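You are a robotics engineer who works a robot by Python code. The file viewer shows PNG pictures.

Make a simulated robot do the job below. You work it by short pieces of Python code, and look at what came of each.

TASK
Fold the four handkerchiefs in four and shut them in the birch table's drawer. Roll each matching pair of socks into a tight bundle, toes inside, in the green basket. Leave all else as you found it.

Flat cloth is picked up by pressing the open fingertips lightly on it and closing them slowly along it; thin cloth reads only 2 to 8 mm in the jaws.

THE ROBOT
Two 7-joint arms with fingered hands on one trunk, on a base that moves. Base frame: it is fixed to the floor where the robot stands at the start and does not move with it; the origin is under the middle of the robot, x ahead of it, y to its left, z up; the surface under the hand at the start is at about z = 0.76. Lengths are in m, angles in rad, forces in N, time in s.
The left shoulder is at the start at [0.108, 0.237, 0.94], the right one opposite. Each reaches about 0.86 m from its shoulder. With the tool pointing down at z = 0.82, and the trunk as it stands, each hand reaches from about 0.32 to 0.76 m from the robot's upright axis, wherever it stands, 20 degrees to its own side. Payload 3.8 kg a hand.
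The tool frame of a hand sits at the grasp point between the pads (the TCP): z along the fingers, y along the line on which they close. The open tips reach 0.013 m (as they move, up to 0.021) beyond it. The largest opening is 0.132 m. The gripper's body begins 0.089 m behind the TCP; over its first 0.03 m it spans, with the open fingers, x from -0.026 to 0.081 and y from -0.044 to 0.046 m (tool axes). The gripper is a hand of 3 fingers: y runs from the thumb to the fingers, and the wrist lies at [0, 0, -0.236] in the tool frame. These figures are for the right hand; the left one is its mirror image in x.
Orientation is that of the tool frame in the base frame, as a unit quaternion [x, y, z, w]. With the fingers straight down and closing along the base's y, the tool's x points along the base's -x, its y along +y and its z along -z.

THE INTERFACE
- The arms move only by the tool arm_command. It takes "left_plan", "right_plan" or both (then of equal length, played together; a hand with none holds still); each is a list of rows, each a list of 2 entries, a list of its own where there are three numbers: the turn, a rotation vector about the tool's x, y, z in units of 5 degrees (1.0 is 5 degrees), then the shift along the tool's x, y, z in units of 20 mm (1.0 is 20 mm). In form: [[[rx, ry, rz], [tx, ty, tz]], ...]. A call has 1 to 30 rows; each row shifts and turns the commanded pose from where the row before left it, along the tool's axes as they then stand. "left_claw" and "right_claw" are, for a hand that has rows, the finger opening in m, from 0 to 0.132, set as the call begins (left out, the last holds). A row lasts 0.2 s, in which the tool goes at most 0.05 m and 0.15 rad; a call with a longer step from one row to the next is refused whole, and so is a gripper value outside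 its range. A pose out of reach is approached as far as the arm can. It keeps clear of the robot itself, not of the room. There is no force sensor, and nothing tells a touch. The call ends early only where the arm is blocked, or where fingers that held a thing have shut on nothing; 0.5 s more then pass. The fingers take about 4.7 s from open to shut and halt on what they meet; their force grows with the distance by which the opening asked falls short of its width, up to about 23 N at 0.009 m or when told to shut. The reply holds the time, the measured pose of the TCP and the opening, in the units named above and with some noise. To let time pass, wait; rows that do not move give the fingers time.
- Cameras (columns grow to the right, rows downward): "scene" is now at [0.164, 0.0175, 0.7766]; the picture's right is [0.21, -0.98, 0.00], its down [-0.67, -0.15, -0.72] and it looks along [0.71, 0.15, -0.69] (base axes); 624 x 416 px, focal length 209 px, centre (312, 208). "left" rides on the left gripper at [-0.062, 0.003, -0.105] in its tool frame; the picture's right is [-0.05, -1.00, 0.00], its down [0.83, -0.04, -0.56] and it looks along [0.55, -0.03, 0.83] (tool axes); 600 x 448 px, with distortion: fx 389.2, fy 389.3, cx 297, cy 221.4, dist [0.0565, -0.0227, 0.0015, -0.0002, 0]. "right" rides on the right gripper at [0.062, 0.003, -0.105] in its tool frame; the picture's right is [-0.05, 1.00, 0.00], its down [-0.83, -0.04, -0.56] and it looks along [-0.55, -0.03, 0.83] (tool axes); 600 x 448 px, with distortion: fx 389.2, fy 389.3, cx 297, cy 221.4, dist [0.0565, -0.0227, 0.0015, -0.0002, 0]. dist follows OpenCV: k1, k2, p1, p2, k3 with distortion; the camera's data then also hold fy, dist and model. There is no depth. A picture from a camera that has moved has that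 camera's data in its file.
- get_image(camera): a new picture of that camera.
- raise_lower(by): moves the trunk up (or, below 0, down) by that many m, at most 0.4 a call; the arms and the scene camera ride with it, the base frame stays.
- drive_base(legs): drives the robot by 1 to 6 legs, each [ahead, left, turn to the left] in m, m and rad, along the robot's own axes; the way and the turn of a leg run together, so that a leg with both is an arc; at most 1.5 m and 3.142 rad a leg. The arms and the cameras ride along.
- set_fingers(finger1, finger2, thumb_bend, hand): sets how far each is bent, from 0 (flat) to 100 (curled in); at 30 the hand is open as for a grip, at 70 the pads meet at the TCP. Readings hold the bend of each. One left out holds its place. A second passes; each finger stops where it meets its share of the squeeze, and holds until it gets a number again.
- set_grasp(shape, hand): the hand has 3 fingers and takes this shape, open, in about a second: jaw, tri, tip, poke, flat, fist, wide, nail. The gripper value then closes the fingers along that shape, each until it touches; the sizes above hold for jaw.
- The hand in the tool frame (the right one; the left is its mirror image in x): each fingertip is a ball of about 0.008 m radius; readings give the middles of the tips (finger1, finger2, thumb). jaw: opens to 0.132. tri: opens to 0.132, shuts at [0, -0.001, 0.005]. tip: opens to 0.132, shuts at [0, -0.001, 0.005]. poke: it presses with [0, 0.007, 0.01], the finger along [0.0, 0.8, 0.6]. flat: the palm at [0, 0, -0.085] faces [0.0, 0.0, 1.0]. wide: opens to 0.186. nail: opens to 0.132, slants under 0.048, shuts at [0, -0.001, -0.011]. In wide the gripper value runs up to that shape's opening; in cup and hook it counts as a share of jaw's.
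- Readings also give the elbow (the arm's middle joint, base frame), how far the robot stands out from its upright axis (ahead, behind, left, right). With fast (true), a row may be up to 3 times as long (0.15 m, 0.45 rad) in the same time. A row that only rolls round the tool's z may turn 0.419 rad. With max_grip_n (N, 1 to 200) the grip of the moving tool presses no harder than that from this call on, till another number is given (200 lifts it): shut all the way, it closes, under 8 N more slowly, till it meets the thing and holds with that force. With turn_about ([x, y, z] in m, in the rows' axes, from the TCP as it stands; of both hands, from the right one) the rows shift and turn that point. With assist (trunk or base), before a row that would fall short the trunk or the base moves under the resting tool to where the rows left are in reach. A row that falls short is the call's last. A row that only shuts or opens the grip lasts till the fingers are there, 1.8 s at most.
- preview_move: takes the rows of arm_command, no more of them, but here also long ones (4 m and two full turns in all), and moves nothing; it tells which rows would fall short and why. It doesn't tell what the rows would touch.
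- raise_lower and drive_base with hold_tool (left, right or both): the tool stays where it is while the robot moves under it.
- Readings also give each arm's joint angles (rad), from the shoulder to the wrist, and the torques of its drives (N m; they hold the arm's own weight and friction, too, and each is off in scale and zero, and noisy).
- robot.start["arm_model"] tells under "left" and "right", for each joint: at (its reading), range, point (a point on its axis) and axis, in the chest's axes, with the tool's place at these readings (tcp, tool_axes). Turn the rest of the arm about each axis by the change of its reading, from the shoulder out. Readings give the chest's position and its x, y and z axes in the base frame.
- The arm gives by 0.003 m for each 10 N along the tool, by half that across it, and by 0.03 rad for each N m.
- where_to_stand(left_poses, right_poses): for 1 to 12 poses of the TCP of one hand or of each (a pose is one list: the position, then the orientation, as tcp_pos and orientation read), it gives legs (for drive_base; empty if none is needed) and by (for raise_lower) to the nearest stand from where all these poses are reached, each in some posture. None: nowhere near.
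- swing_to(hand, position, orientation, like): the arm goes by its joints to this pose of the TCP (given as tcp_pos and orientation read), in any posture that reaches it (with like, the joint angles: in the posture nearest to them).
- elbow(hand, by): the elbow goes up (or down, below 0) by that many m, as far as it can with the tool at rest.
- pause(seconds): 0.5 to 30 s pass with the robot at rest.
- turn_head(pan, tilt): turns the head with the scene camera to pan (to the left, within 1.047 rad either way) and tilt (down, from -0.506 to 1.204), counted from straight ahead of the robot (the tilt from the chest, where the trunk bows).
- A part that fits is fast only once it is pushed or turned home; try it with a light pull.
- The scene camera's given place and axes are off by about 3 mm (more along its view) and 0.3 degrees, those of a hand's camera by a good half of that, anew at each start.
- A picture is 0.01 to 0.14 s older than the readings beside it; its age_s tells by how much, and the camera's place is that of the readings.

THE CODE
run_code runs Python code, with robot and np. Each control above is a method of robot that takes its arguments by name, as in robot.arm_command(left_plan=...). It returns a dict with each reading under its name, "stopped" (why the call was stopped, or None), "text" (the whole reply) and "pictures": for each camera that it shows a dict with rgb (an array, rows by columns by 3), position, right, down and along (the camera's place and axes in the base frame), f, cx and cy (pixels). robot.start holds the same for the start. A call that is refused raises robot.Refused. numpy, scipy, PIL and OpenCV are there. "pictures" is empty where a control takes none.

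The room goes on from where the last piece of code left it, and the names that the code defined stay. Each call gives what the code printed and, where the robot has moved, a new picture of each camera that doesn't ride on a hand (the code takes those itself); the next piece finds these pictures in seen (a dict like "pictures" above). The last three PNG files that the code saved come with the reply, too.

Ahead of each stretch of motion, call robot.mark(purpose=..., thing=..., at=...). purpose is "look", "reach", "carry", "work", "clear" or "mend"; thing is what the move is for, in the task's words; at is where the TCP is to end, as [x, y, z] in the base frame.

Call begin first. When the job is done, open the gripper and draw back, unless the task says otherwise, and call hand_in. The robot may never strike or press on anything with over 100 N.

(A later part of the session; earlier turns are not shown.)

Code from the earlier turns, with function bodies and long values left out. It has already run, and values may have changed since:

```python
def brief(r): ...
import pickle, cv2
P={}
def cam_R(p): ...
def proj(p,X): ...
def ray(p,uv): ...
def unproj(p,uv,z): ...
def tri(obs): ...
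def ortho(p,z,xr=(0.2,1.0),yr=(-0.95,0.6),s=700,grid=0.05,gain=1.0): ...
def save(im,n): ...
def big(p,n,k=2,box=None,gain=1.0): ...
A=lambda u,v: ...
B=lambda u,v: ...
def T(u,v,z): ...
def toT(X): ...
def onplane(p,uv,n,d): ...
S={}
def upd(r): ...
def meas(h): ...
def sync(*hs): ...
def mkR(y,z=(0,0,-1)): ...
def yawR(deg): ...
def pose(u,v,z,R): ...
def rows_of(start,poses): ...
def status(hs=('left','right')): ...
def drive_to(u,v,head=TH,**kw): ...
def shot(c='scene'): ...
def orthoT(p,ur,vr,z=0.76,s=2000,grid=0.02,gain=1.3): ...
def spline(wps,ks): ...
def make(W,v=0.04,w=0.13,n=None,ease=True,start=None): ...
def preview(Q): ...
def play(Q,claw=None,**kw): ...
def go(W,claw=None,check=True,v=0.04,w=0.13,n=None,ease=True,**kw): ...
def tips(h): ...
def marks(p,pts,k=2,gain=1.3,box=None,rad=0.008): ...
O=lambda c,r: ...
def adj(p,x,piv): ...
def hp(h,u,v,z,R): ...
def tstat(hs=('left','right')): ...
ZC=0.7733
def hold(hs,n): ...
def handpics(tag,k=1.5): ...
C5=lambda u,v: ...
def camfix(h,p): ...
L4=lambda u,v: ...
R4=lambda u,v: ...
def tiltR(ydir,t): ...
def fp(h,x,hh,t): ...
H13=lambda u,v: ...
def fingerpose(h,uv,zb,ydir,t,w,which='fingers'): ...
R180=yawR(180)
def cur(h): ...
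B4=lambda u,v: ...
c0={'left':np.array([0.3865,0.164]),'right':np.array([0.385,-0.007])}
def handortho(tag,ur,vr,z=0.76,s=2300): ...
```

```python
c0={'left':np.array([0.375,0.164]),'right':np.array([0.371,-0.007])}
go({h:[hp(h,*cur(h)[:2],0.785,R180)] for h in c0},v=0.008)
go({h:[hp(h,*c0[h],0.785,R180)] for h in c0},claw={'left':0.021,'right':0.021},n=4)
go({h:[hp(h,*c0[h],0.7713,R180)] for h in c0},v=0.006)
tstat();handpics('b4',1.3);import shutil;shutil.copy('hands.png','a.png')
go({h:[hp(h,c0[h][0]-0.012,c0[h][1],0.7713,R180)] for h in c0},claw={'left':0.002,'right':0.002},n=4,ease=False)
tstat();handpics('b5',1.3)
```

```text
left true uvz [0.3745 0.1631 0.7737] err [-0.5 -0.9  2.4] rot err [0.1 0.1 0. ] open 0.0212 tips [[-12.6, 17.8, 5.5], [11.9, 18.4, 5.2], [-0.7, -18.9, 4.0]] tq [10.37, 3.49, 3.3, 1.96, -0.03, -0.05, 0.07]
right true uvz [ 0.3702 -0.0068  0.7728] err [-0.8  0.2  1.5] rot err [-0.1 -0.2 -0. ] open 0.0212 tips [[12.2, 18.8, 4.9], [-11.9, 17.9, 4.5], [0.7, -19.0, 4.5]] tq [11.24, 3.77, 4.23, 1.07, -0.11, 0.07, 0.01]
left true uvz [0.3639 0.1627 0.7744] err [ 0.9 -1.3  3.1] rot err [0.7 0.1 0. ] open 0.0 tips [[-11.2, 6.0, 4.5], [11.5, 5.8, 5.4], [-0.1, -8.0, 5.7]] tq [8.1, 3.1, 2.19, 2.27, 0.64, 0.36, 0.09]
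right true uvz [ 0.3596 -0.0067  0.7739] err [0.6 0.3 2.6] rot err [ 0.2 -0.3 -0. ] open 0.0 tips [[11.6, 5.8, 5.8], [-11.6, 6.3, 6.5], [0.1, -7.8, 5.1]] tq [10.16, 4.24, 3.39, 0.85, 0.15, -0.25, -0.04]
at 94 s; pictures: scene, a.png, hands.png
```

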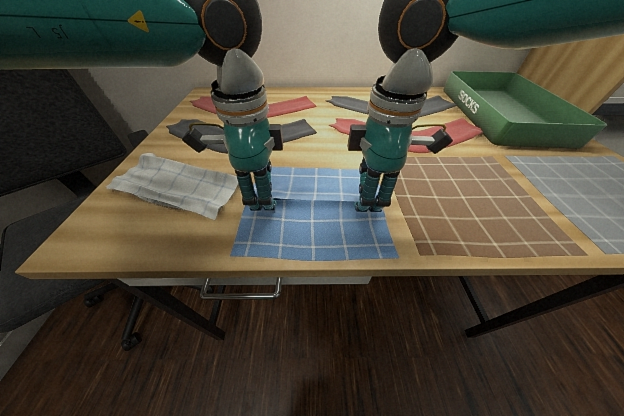

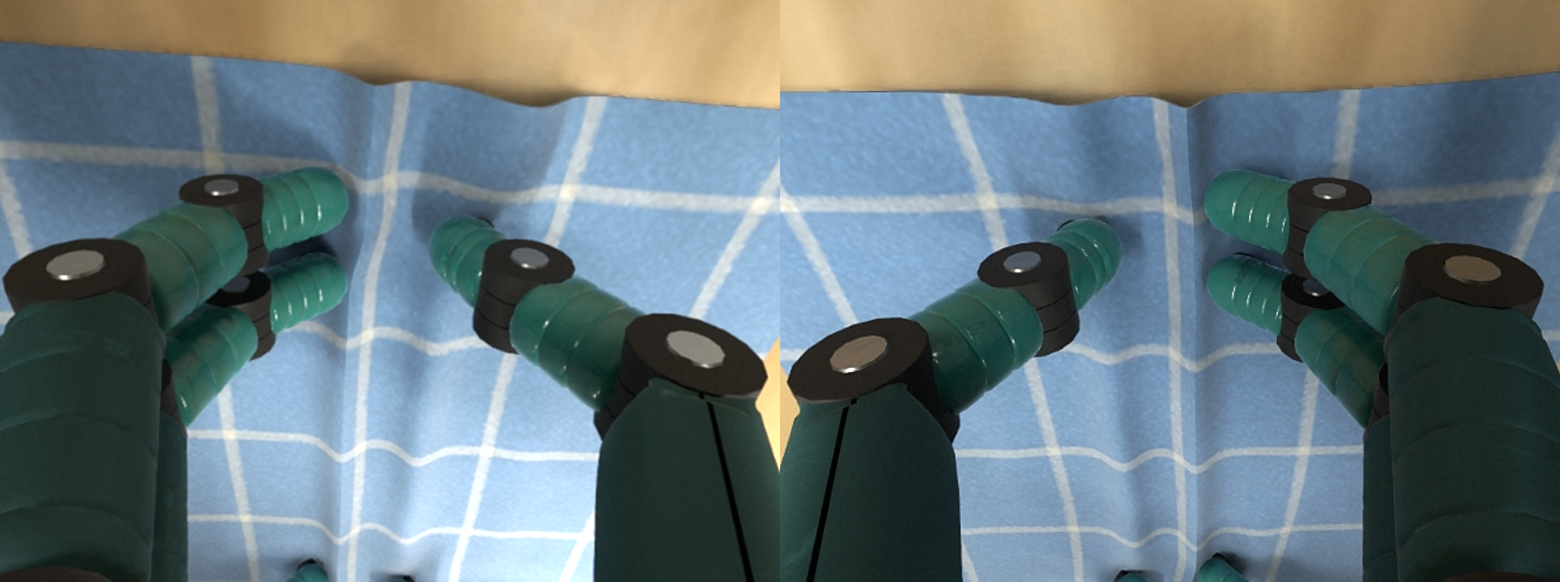

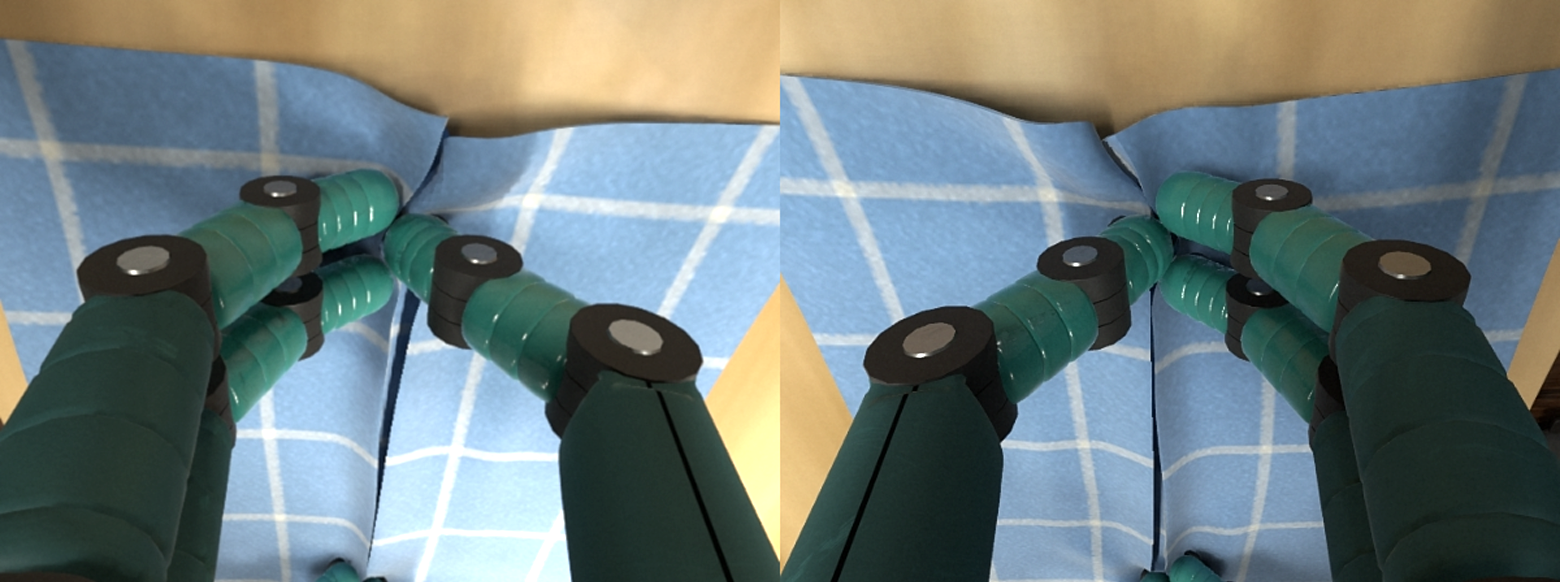

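```python
go({h:[hp(h,c0[h][0]-0.001,c0[h][1],0.7715,R180)] for h in c0},claw={'left':0.025,'right':0.025},n=4,ease=False)
go({h:[hp(h,c0[h][0]-0.005,c0[h][1],0.786,R180)] for h in c0},v=0.008)
tstat();handpics('b6',1.3)
handortho('b6',(0.30,0.44),(-0.07,0.23),s=2600)
```

```text
STOPPED: stopped in row 2 (left hand): the held thing left the tool; the commanded pose is now the measured one
t: 96.0
left_tcp_pos: [0.3892, 0.0989, 0.7821]
left_orientation: [-0.647, 0.763, -0.001, 0.001]
left_opening: 0.022
left_shape: jaw
left_bend: [64.0, 64.0, 63.0]
left_fingertips: [[-0.0122, 0.0174, 0.0047], [0.012, 0.0172, 0.0051], [-0.0003, -0.0209, 0.0039]]
left_joint angles: [1.14, 0.595, -1.166, 1.588, -2.002, 1.497, 1.176]
left_joint torques: [13.32, 3.29, 5.51, 2.83, 0.12, 0.02, 0.06]
left_elbow: [0.2949, 0.3811, 1.052]
right_tcp_pos: [0.3578, -0.0795, 0.7858]
right_orientation: [-0.646, 0.763, 0.001, 0.001]
right_opening: 0.0198
right_shape: jaw
right_bend: [64.0, 64.0, 64.0]
right_fingertips: [[0.0113, 0.017, 0.0053], [-0.0118, 0.0181, 0.0051], [0.0, -0.0188, 0.0034]]
right_joint angles: [1.26, 0.714, -1.356, 1.641, 1.278, -1.344, -1.939]
right_joint torques: [13.59, 3.88, 6.8, 1.0, 0.09, -0.06, -0.08]
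right_elbow: [0.187, -0.3138, 1.0971]
left joints allow a turn about the tool'
left true uvz [0.3697 0.164  0.7856] err [0. 0. 0.] rot err [0. 0. 0.] open 0.022 tips [[-12.2, 17.4, 4.7], [12.0, 17.2, 5.1], [-0.3, -20.9, 3.9]] tq [13.32, 3.29, 5.51, 2.83, 0.12, 0.02, 0.06]
right true uvz [ 0.366  -0.0077  0.7858] err [0. 0. 0.] rot err [0. 0. 0.] open 0.0198 tips [[11.3, 17.0, 5.3], [-11.8, 18.1, 5.1], [0.0, -18.8, 3.4]] tq [13.59, 3.88, 6.8, 1.0, 0.09, -0.06, -0.08]
at 96 s; pictures: scene, hands.png, ho.png
```

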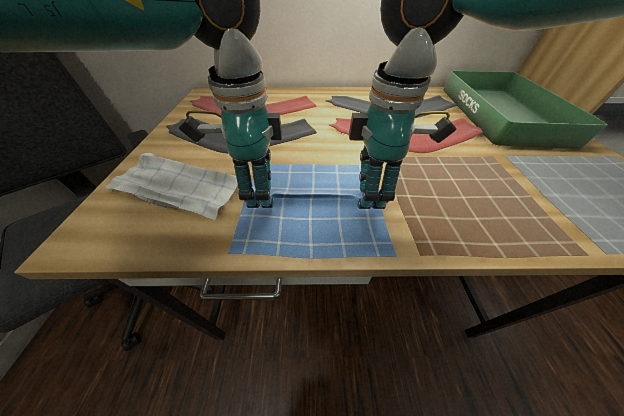

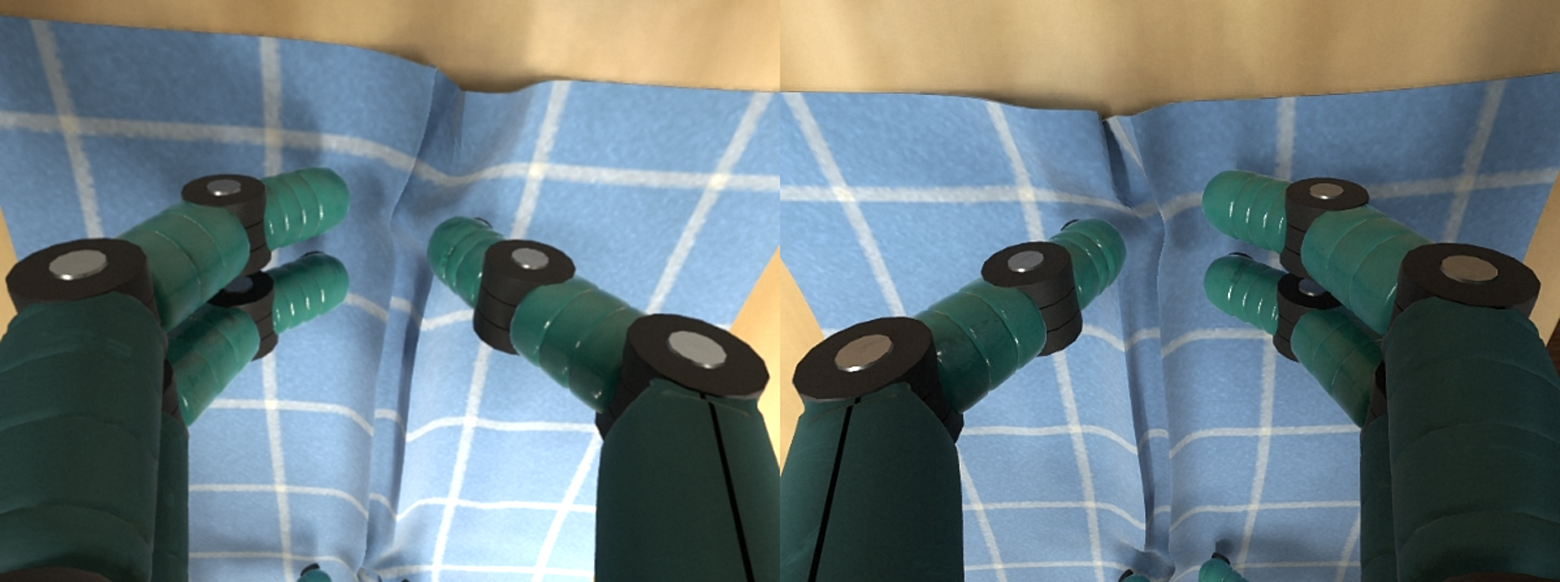

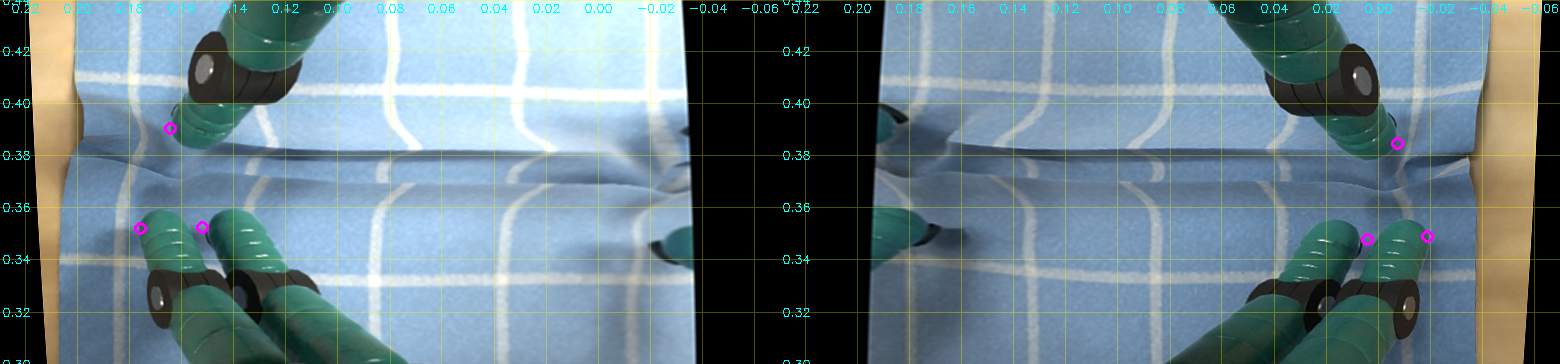

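```python
Rs=tiltR([-1,0],-1.5)
go({h:[hp(h,0.372,c0[h][1],0.785,Rs)] for h in c0},claw={'left':0.04,'right':0.04},n=4)
go({h:[hp(h,0.372,c0[h][1],0.7705,Rs)] for h in c0},v=0.007)
go({h:[hp(h,0.382,c0[h][1],0.7705,Rs)] for h in c0},claw={'left':0.075,'right':0.075},n=7,ease=False)
tstat()
go({h:[hp(h,0.382,c0[h][1],0.788,R180)] for h in c0},v=0.008)
handpics('b7',1.3)
handortho('b7',(0.30,0.46),(-0.07,0.23),s=2600)
```

```text
left true uvz [0.3818 0.1643 0.7725] err [-0.2  0.3  2. ] rot err [ 0.2 -0.1 -0.2] open 0.0336 tips [[-11.7, 23.6, 4.2], [11.5, 21.6, 3.9], [-0.1, -20.7, 2.1]] tq [12.38, 3.3, 4.25, 2.46, -0.08, -0.22, 0.07]
right true uvz [ 0.3824 -0.0073  0.7723] err [ 0.4 -0.3  1.8] rot err [ 0.4 -0.2  0. ] open 0.0472 tips [[12.5, 30.8, 5.2], [-12.6, 30.2, 4.3], [0.0, -31.9, 2.9]] tq [12.57, 3.52, 4.62, 1.26, 0.16, -0.09, -0.05]
at 102 s; pictures: scene, hands.png, ho.png
```

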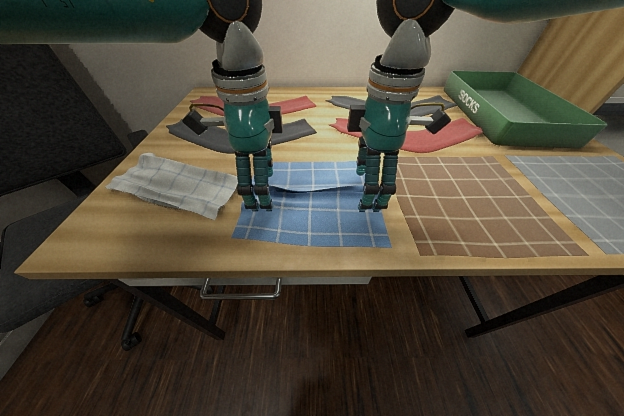

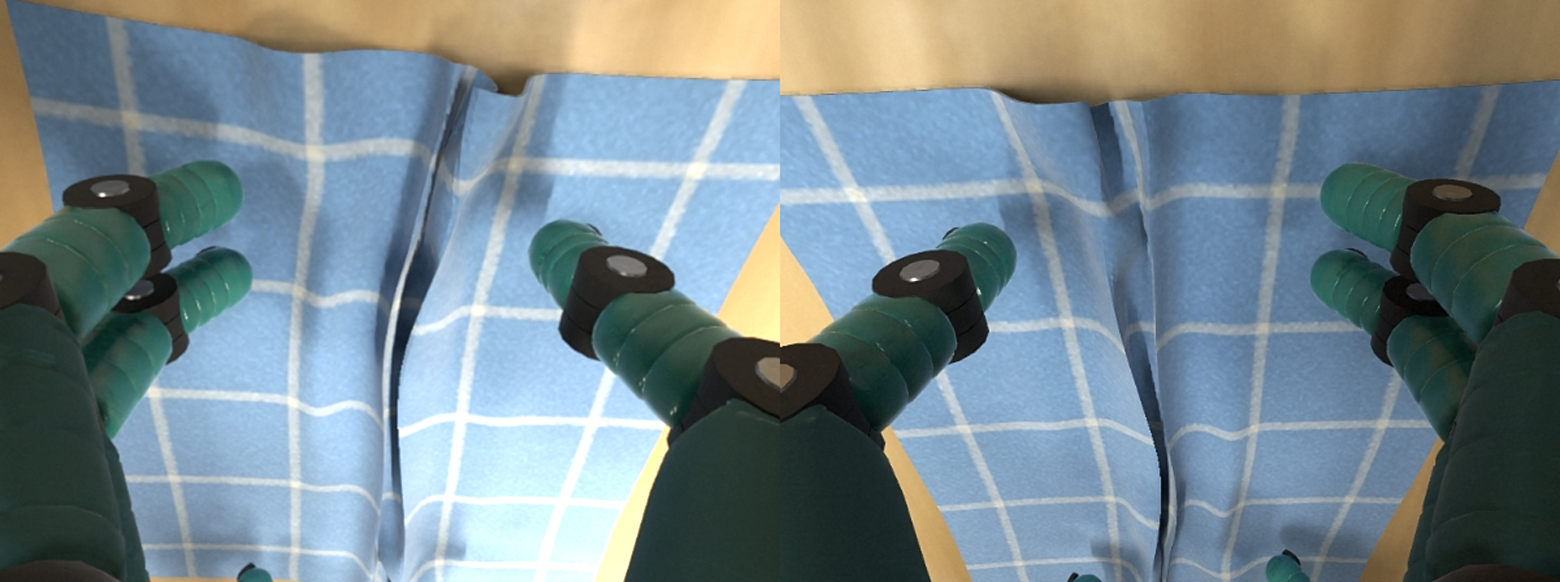

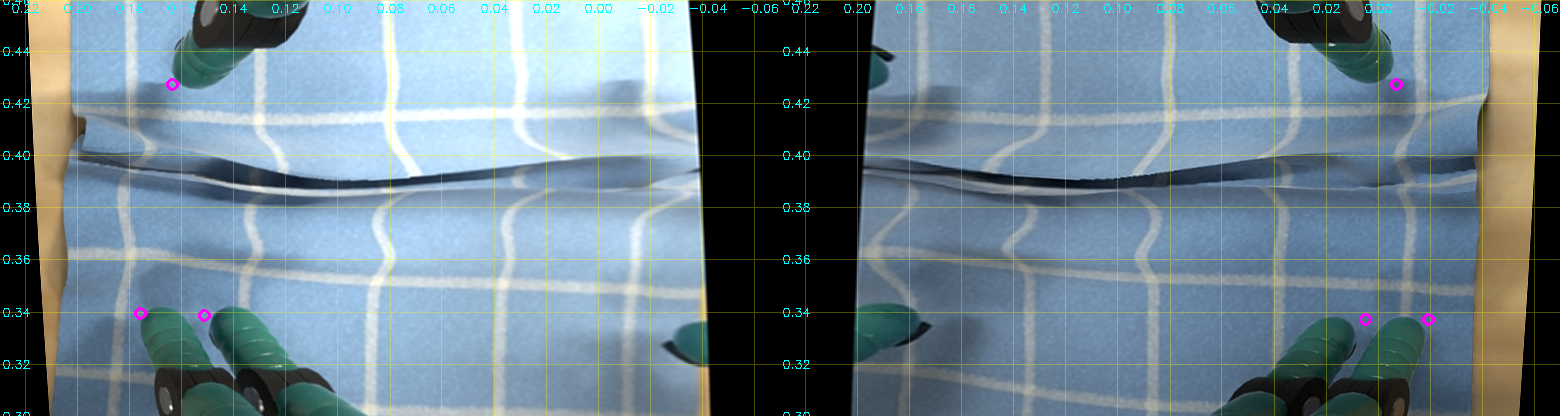

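```python
robot.mark(purpose='mend',thing='blue handkerchief',at=T(0.295,0.04,0.772).tolist())
W={'left':[hp('left',0.41,0.15,0.805,R180),hp('left',0.460,0.112,0.798,R180),hp('left',0.462,0.11,0.7718,R180)],'right':[hp('right',0.355,0.01,0.805,R180),hp('right',0.317,0.048,0.798,R180),hp('right',0.315,0.05,0.7712,R180)]}
r=go(W,claw={'left':0.023,'right':0.023},v=0.013)
if r:
    tstat()
    go({'left':[hp('left',0.484,0.112,0.7718,R180)],'right':[hp('right',0.292,0.048,0.7712,R180)]},v=0.006)
    tstat()
    go({'left':[hp('left',0.484,0.114,0.79,R180),hp('left',0.375,0.164,0.795,R180)],'right':[hp('right',0.292,0.046,0.79,R180),hp('right',0.37,-0.007,0.795,R180)]},v=0.025)
    handpics('b8',1.3)
    handortho('b8',(0.30,0.46),(-0.07,0.23),s=2600)
```

```text
left true uvz [0.4619 0.1098 0.7738] err [-0.1 -0.2  2. ] rot err [ 0.1 -0.2 -0. ] open 0.0226 tips [[-12.2, 19.3, 5.5], [11.5, 18.9, 5.1], [-0.4, -20.5, 3.9]] tq [14.43, 2.31, 3.6, 2.09, 0.03, -0.17, 0.0]
right true uvz [0.3147 0.0504 0.7731] err [-0.3  0.4  1.9] rot err [0. 0. 0.] open 0.022 tips [[12.3, 18.5, 5.2], [-12.0, 18.2, 4.8], [0.7, -20.1, 3.3]] tq [11.74, 2.91, 5.47, 0.72, -0.16, 0.08, -0.04]
left true uvz [0.4828 0.1117 0.7738] err [-1.2 -0.3  2. ] rot err [-0.  -0.2  0. ] open 0.0222 tips [[-12.1, 20.3, 5.0], [12.0, 20.1, 5.8], [0.1, -21.1, 3.9]] tq [14.3, 2.67, 2.79, 1.75, -0.18, -0.33, 0.05]
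right true uvz [0.2927 0.0485 0.7725] err [0.7 0.5 1.3] rot err [0. 0. 0.] open 0.0246 tips [[12.0, 17.8, 5.1], [-12.0, 18.2, 4.8], [-0.1, -21.0, 3.9]] tq [11.01, 3.67, 4.47, 1.86, 0.24, -0.09, 0.08]
at 109 s; pictures: scene, hands.png, ho.png
```

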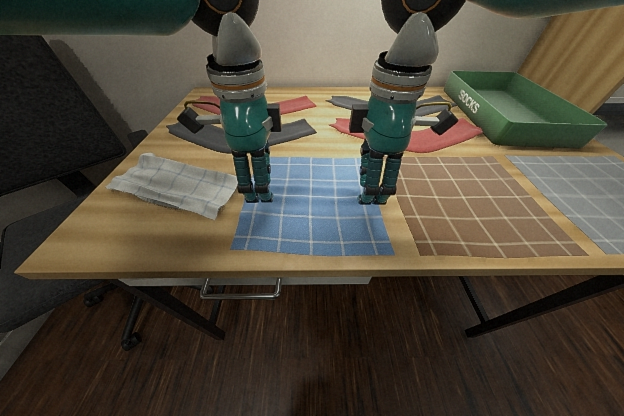

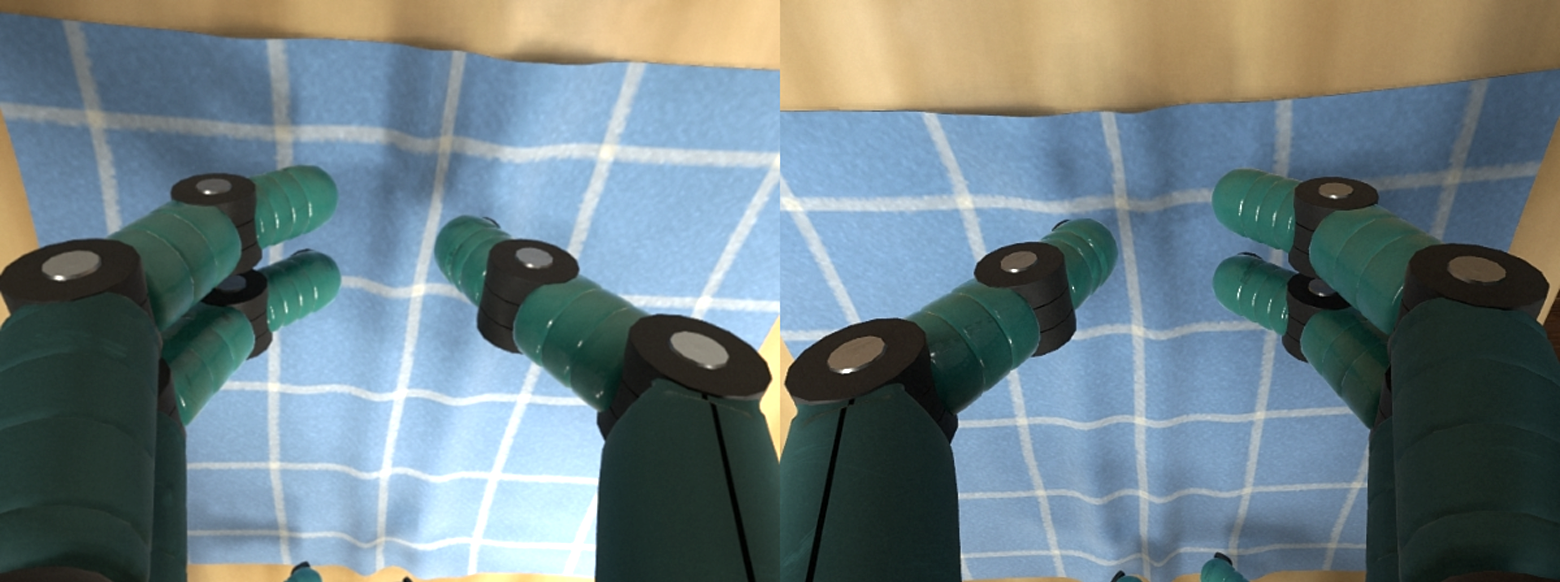

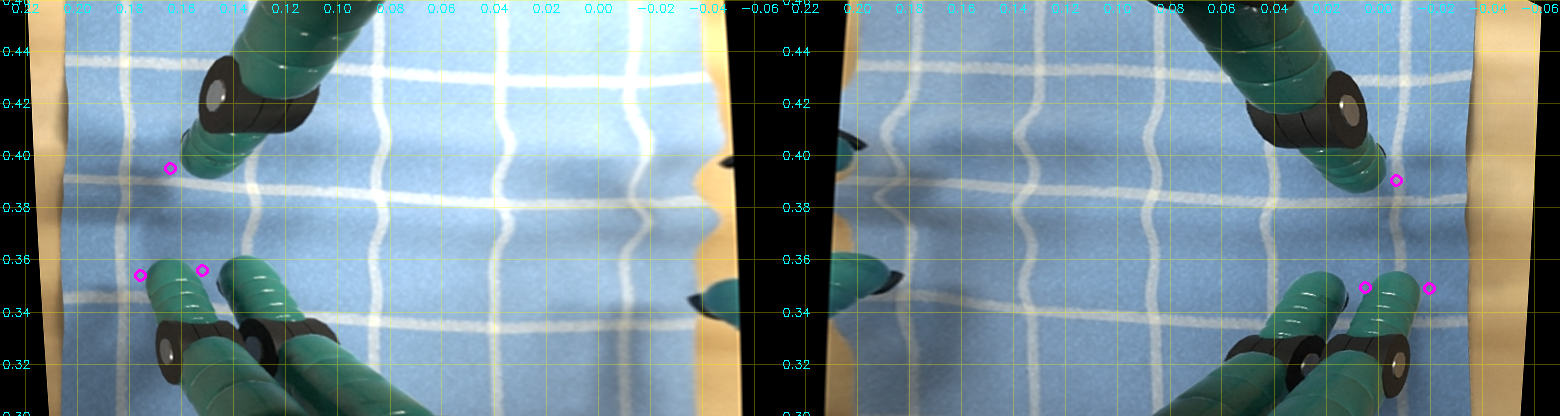

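```python
c0={'left':np.array([0.381,0.166]),'right':np.array([0.375,0.004])}
robot.mark(purpose='reach',thing='blue handkerchief',at=T(0.375,-0.008,0.771).tolist())
go({h:[hp(h,*c0[h],0.782,Rs),hp(h,*c0[h],0.7713,Rs)] for h in c0},v=0.008)
tstat();handpics('b9',1.3);shutil.copy('hands.png','a.png')
go({h:[hp(h,c0[h][0]-0.013,c0[h][1],0.7713,Rs)] for h in c0},claw={'left':0.002,'right':0.002},n=4,ease=False)
tstat();handpics('b10',1.3)
```

```text
left true uvz [0.3815 0.1654 0.7742] err [ 0.5 -0.6  2.9] rot err [ 0.4 -0.1 -0.1] open 0.0216 tips [[-12.0, 20.7, 5.7], [11.6, 18.7, 6.0], [-0.4, -20.5, 4.0]] tq [11.23, 2.63, 3.5, 2.28, 0.21, -0.07, 0.07]
right true uvz [0.3751 0.004  0.7733] err [ 0.1 -0.   2. ] rot err [0.4 0.  0. ] open 0.0226 tips [[12.5, 20.5, 6.3], [-11.9, 20.0, 5.1], [0.0, -20.5, 4.1]] tq [11.71, 3.82, 4.83, 1.7, 0.26, 0.03, -0.02]
left true uvz [0.3689 0.1655 0.7746] err [ 0.9 -0.5  3.3] rot err [ 0.4  0.  -0.1] open 0.0 tips [[-12.2, 5.7, 6.5], [12.2, 3.4, 6.1], [-0.5, -9.6, 4.7]] tq [10.88, 3.55, 3.58, 2.14, 0.16, 0.13, 0.04]
right true uvz [0.3623 0.0042 0.7737] err [0.3 0.2 2.4] rot err [0.4 0.  0. ] open 0.0 tips [[11.2, 5.4, 5.5], [-11.6, 5.9, 6.8], [-0.3, -8.0, 3.7]] tq [11.52, 4.04, 4.45, 1.32, 0.17, -0.02, -0.04]
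at 112 s; pictures: scene, a.png, hands.png
```

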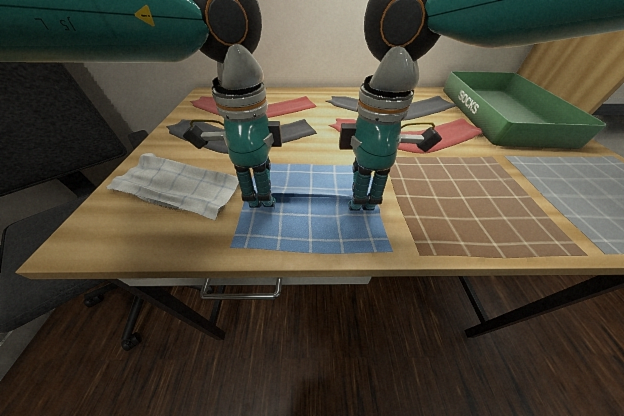

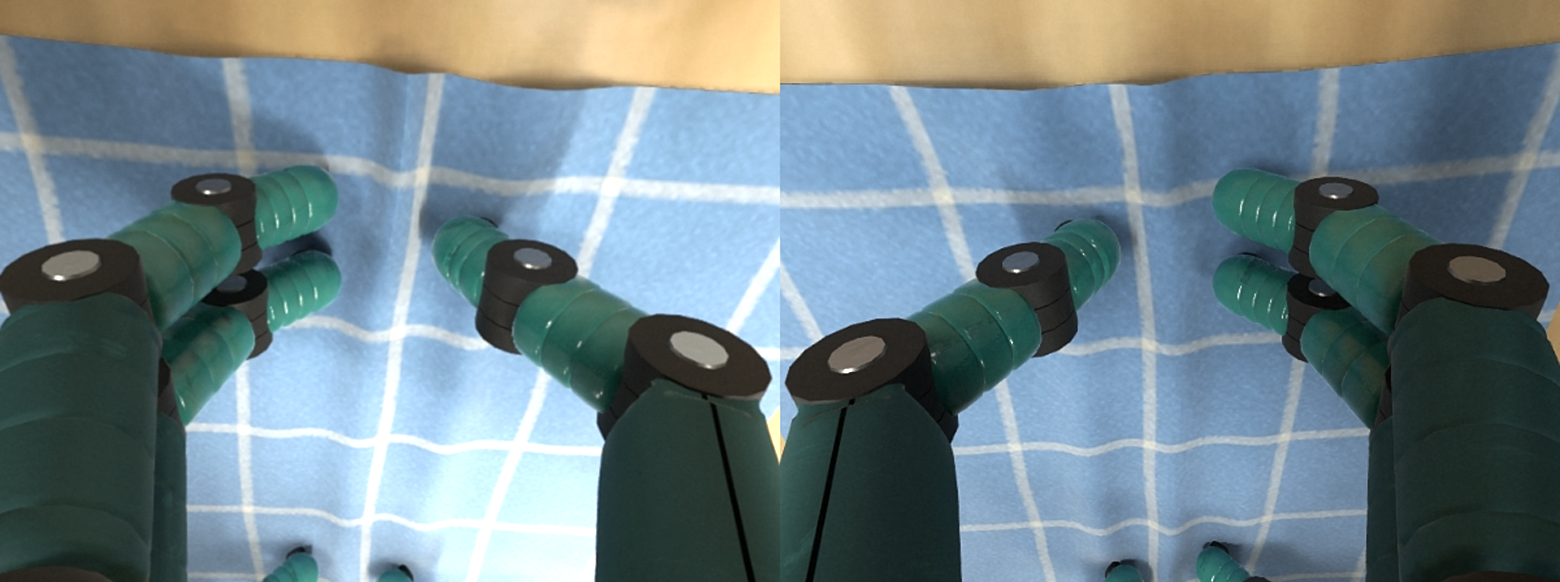

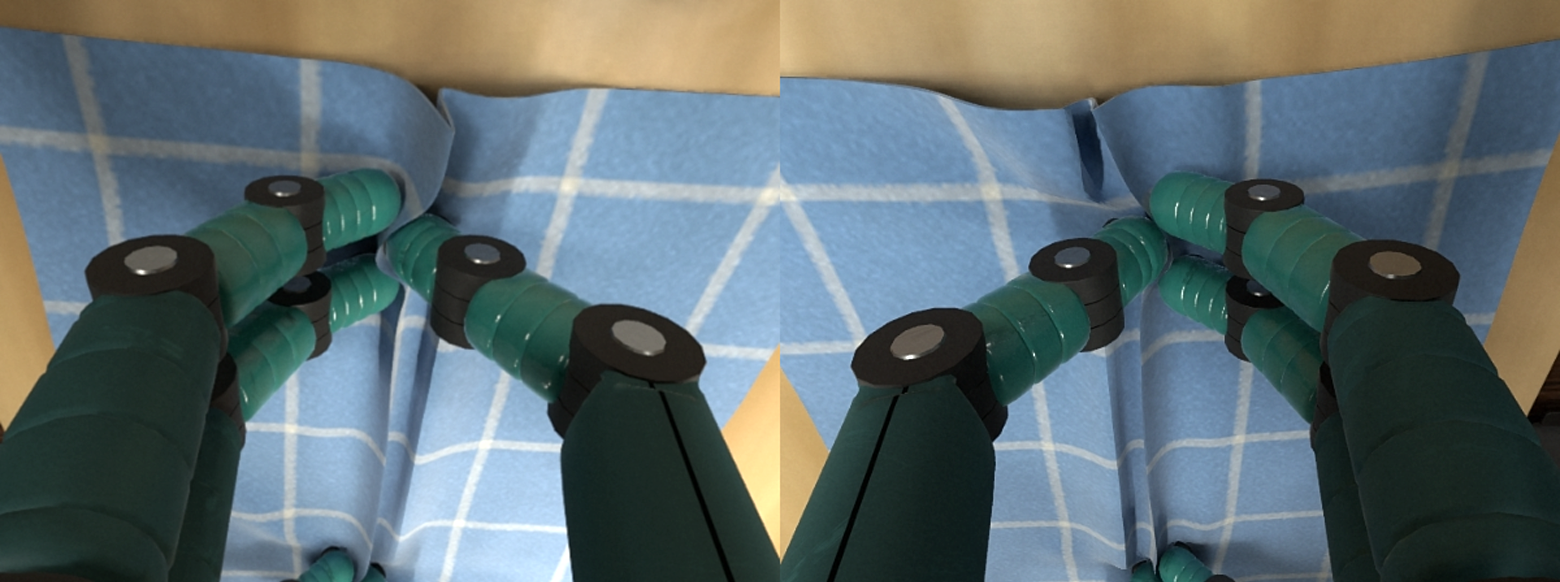

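```python
def zoom2(tag,n='z',g=1.5):
    save(np.hstack([np.clip(cv2.resize(P[tag+c]['rgb'][50:290,x:x+190],None,fx=4,fy=4,interpolation=cv2.INTER_CUBIC)*g,0,255).astype(np.uint8) for c,x in(('left',215),('right',185))]),n)
zoom2('b10')
```

```text
at 112 s; pictures: z.png
```

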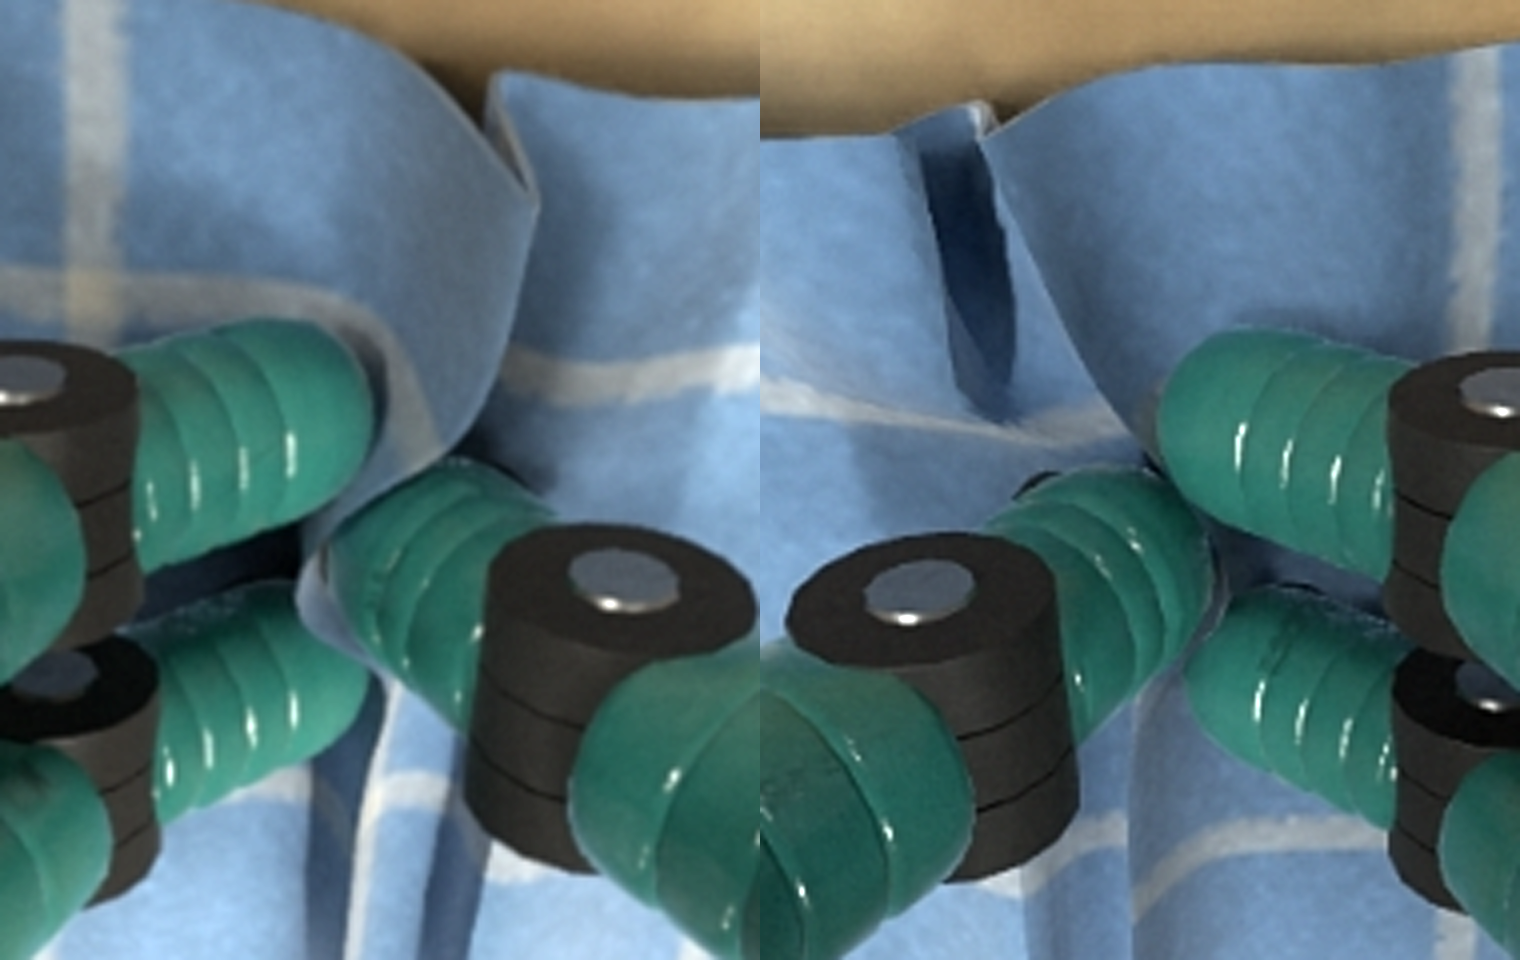

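```python
robot.mark(purpose='work',thing='blue handkerchief',at=T(0.28,-0.008,0.785).tolist())
go({h:[hp(h,c0[h][0]-0.013,c0[h][1],ZC+0.03,Rs)] for h in c0},v=0.008)
tstat();handpics('b11',1.3);big(shot(),'b',5,box=(210,130,430,270),gain=1.3)
```

```text
left true uvz [0.3679 0.1654 0.8041] err [-0.1 -0.6  0.8] rot err [ 0.2 -0.1 -0.1] open 0.0 tips [[-12.4, 4.5, 6.2], [12.4, 2.0, 4.4], [0.3, -7.2, 3.9]] tq [13.91, 4.58, 5.34, 2.12, -0.11, 0.39, 0.04]
right true uvz [0.3616 0.0037 0.8036] err [-0.4 -0.3  0.3] rot err [ 0.2 -0.1  0. ] open 0.0 tips [[12.6, 3.9, 6.2], [-12.3, 1.9, 4.5], [0.2, -7.4, 4.0]] tq [13.84, 4.79, 6.13, 0.21, -0.03, -0.46, -0.02]
at 114 s; pictures: scene, hands.png, b.png
```

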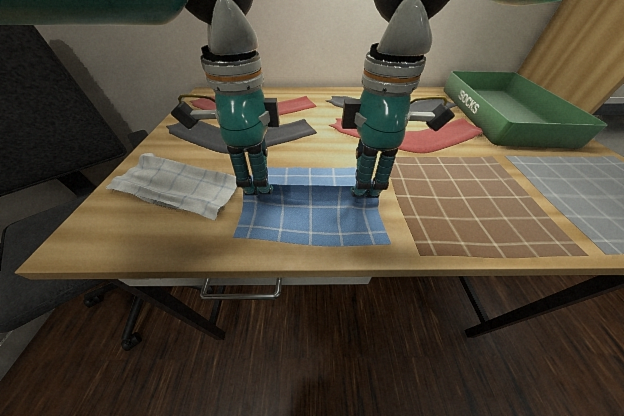

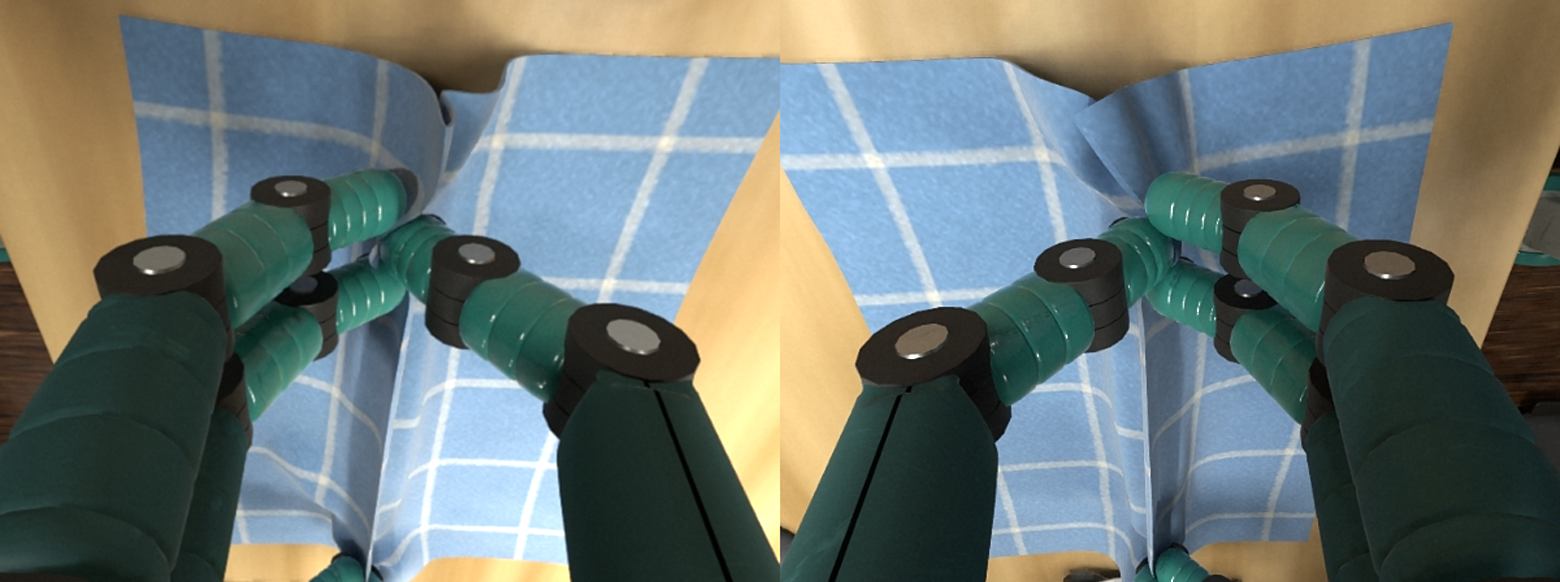

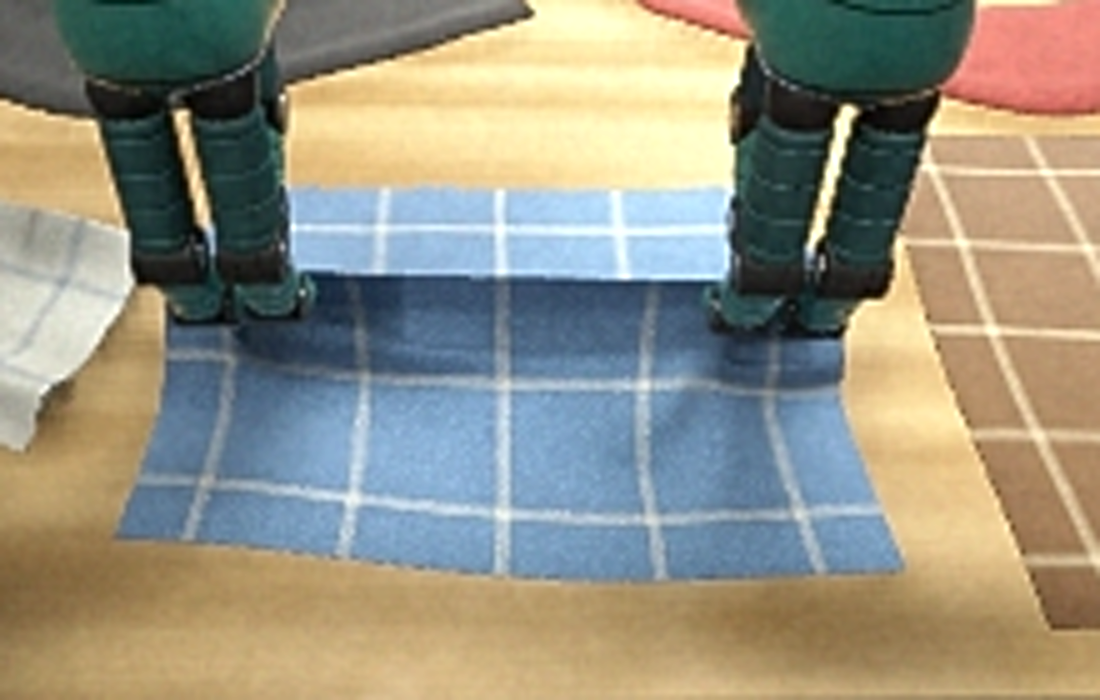

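```python
vv={'left':0.166,'right':0.004}
go({h:[hp(h,0.385,vv[h],ZC+0.09,R180),hp(h,0.415,vv[h],ZC+0.13,R180)] for h in vv},v=0.016)
tstat();handpics('b12',1.3);big(shot(),'b',5,box=(210,90,430,250),gain=1.3)
```

```text
left true uvz [0.4151 0.1652 0.9035] err [ 0.1 -0.8  0.2] rot err [ 0.1  0.1 -0.1] open 0.0 tips [[-12.4, 4.5, 6.2], [12.4, 2.0, 4.4], [0.3, -7.2, 3.9]] tq [14.96, 4.26, 5.6, 1.67, -0.12, 0.31, 0.05]
right true uvz [0.4145 0.0034 0.9031] err [-0.5 -0.6 -0.2] rot err [ 0.1 -0.2  0. ] open 0.0 tips [[12.6, 3.9, 6.2], [-12.3, 1.9, 4.5], [0.2, -7.4, 4.0]] tq [14.64, 5.2, 6.65, 0.81, -0.26, -0.24, -0.03]
at 121 s; pictures: scene, hands.png, b.png
```

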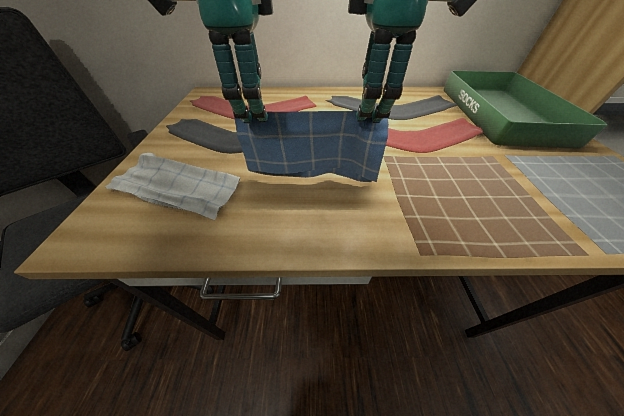

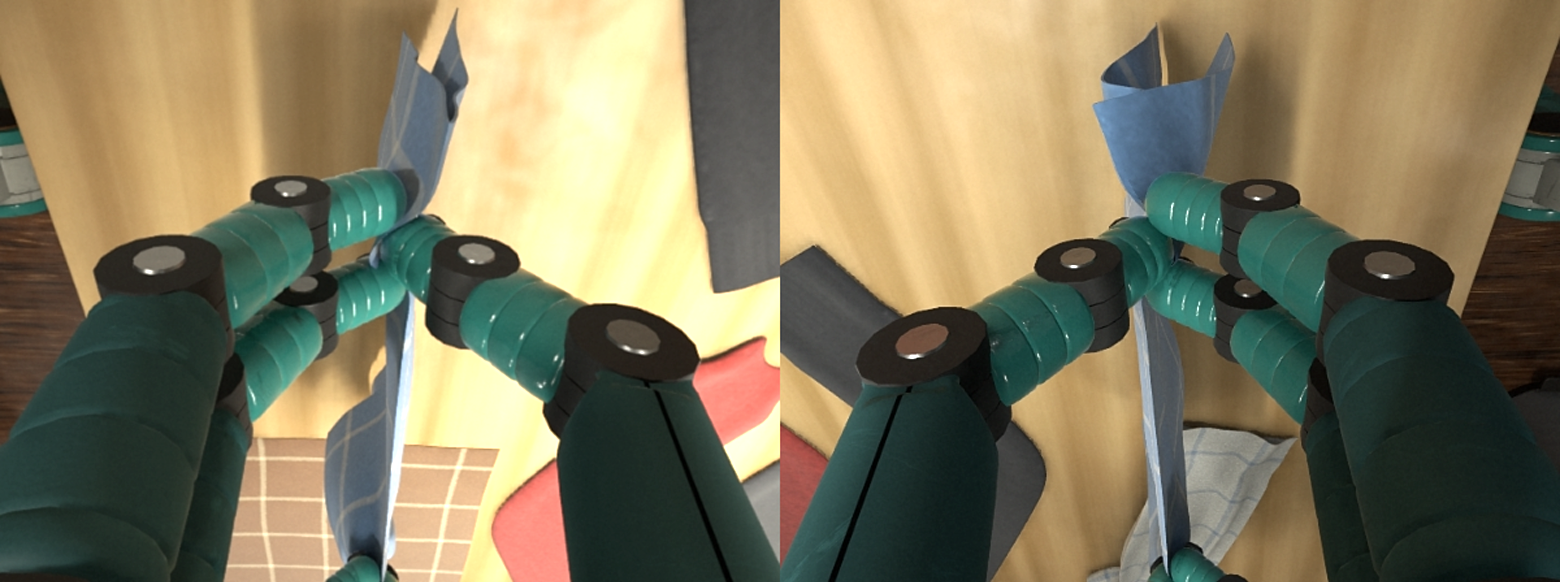

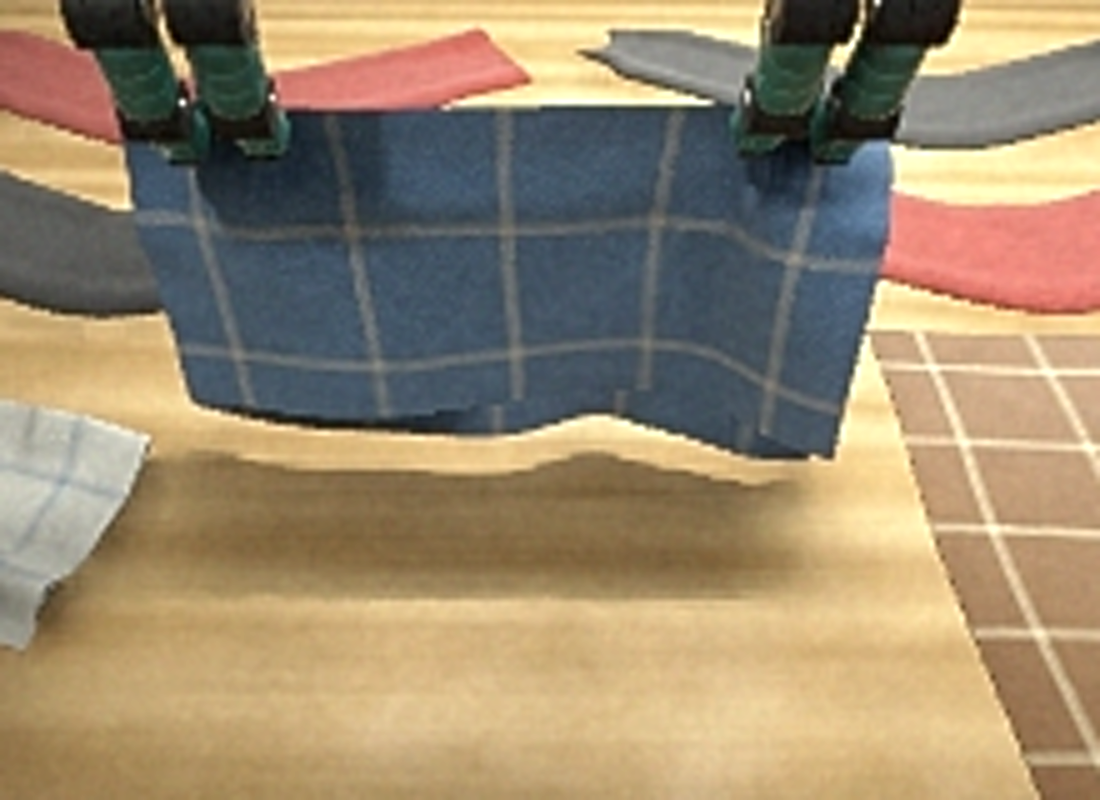

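```python
tn=lambda t:tiltR([-1,0],t)
go({h:[hp(h,0.412,vv[h],ZC+0.111,tn(0)),hp(h,0.375,vv[h],ZC+0.091,tn(5)),hp(h,0.33,vv[h],ZC+0.058,tn(13)),hp(h,0.287,vv[h],ZC+0.011,tn(22))] for h in vv},v=0.016)
handpics('b13',1.3);shutil.copy('hands.png','a.png');big(shot(),'b',4,box=(190,130,450,290),gain=1.3)
```

```text
at 128 s; pictures: scene, hands.png, a.png, b.png
```

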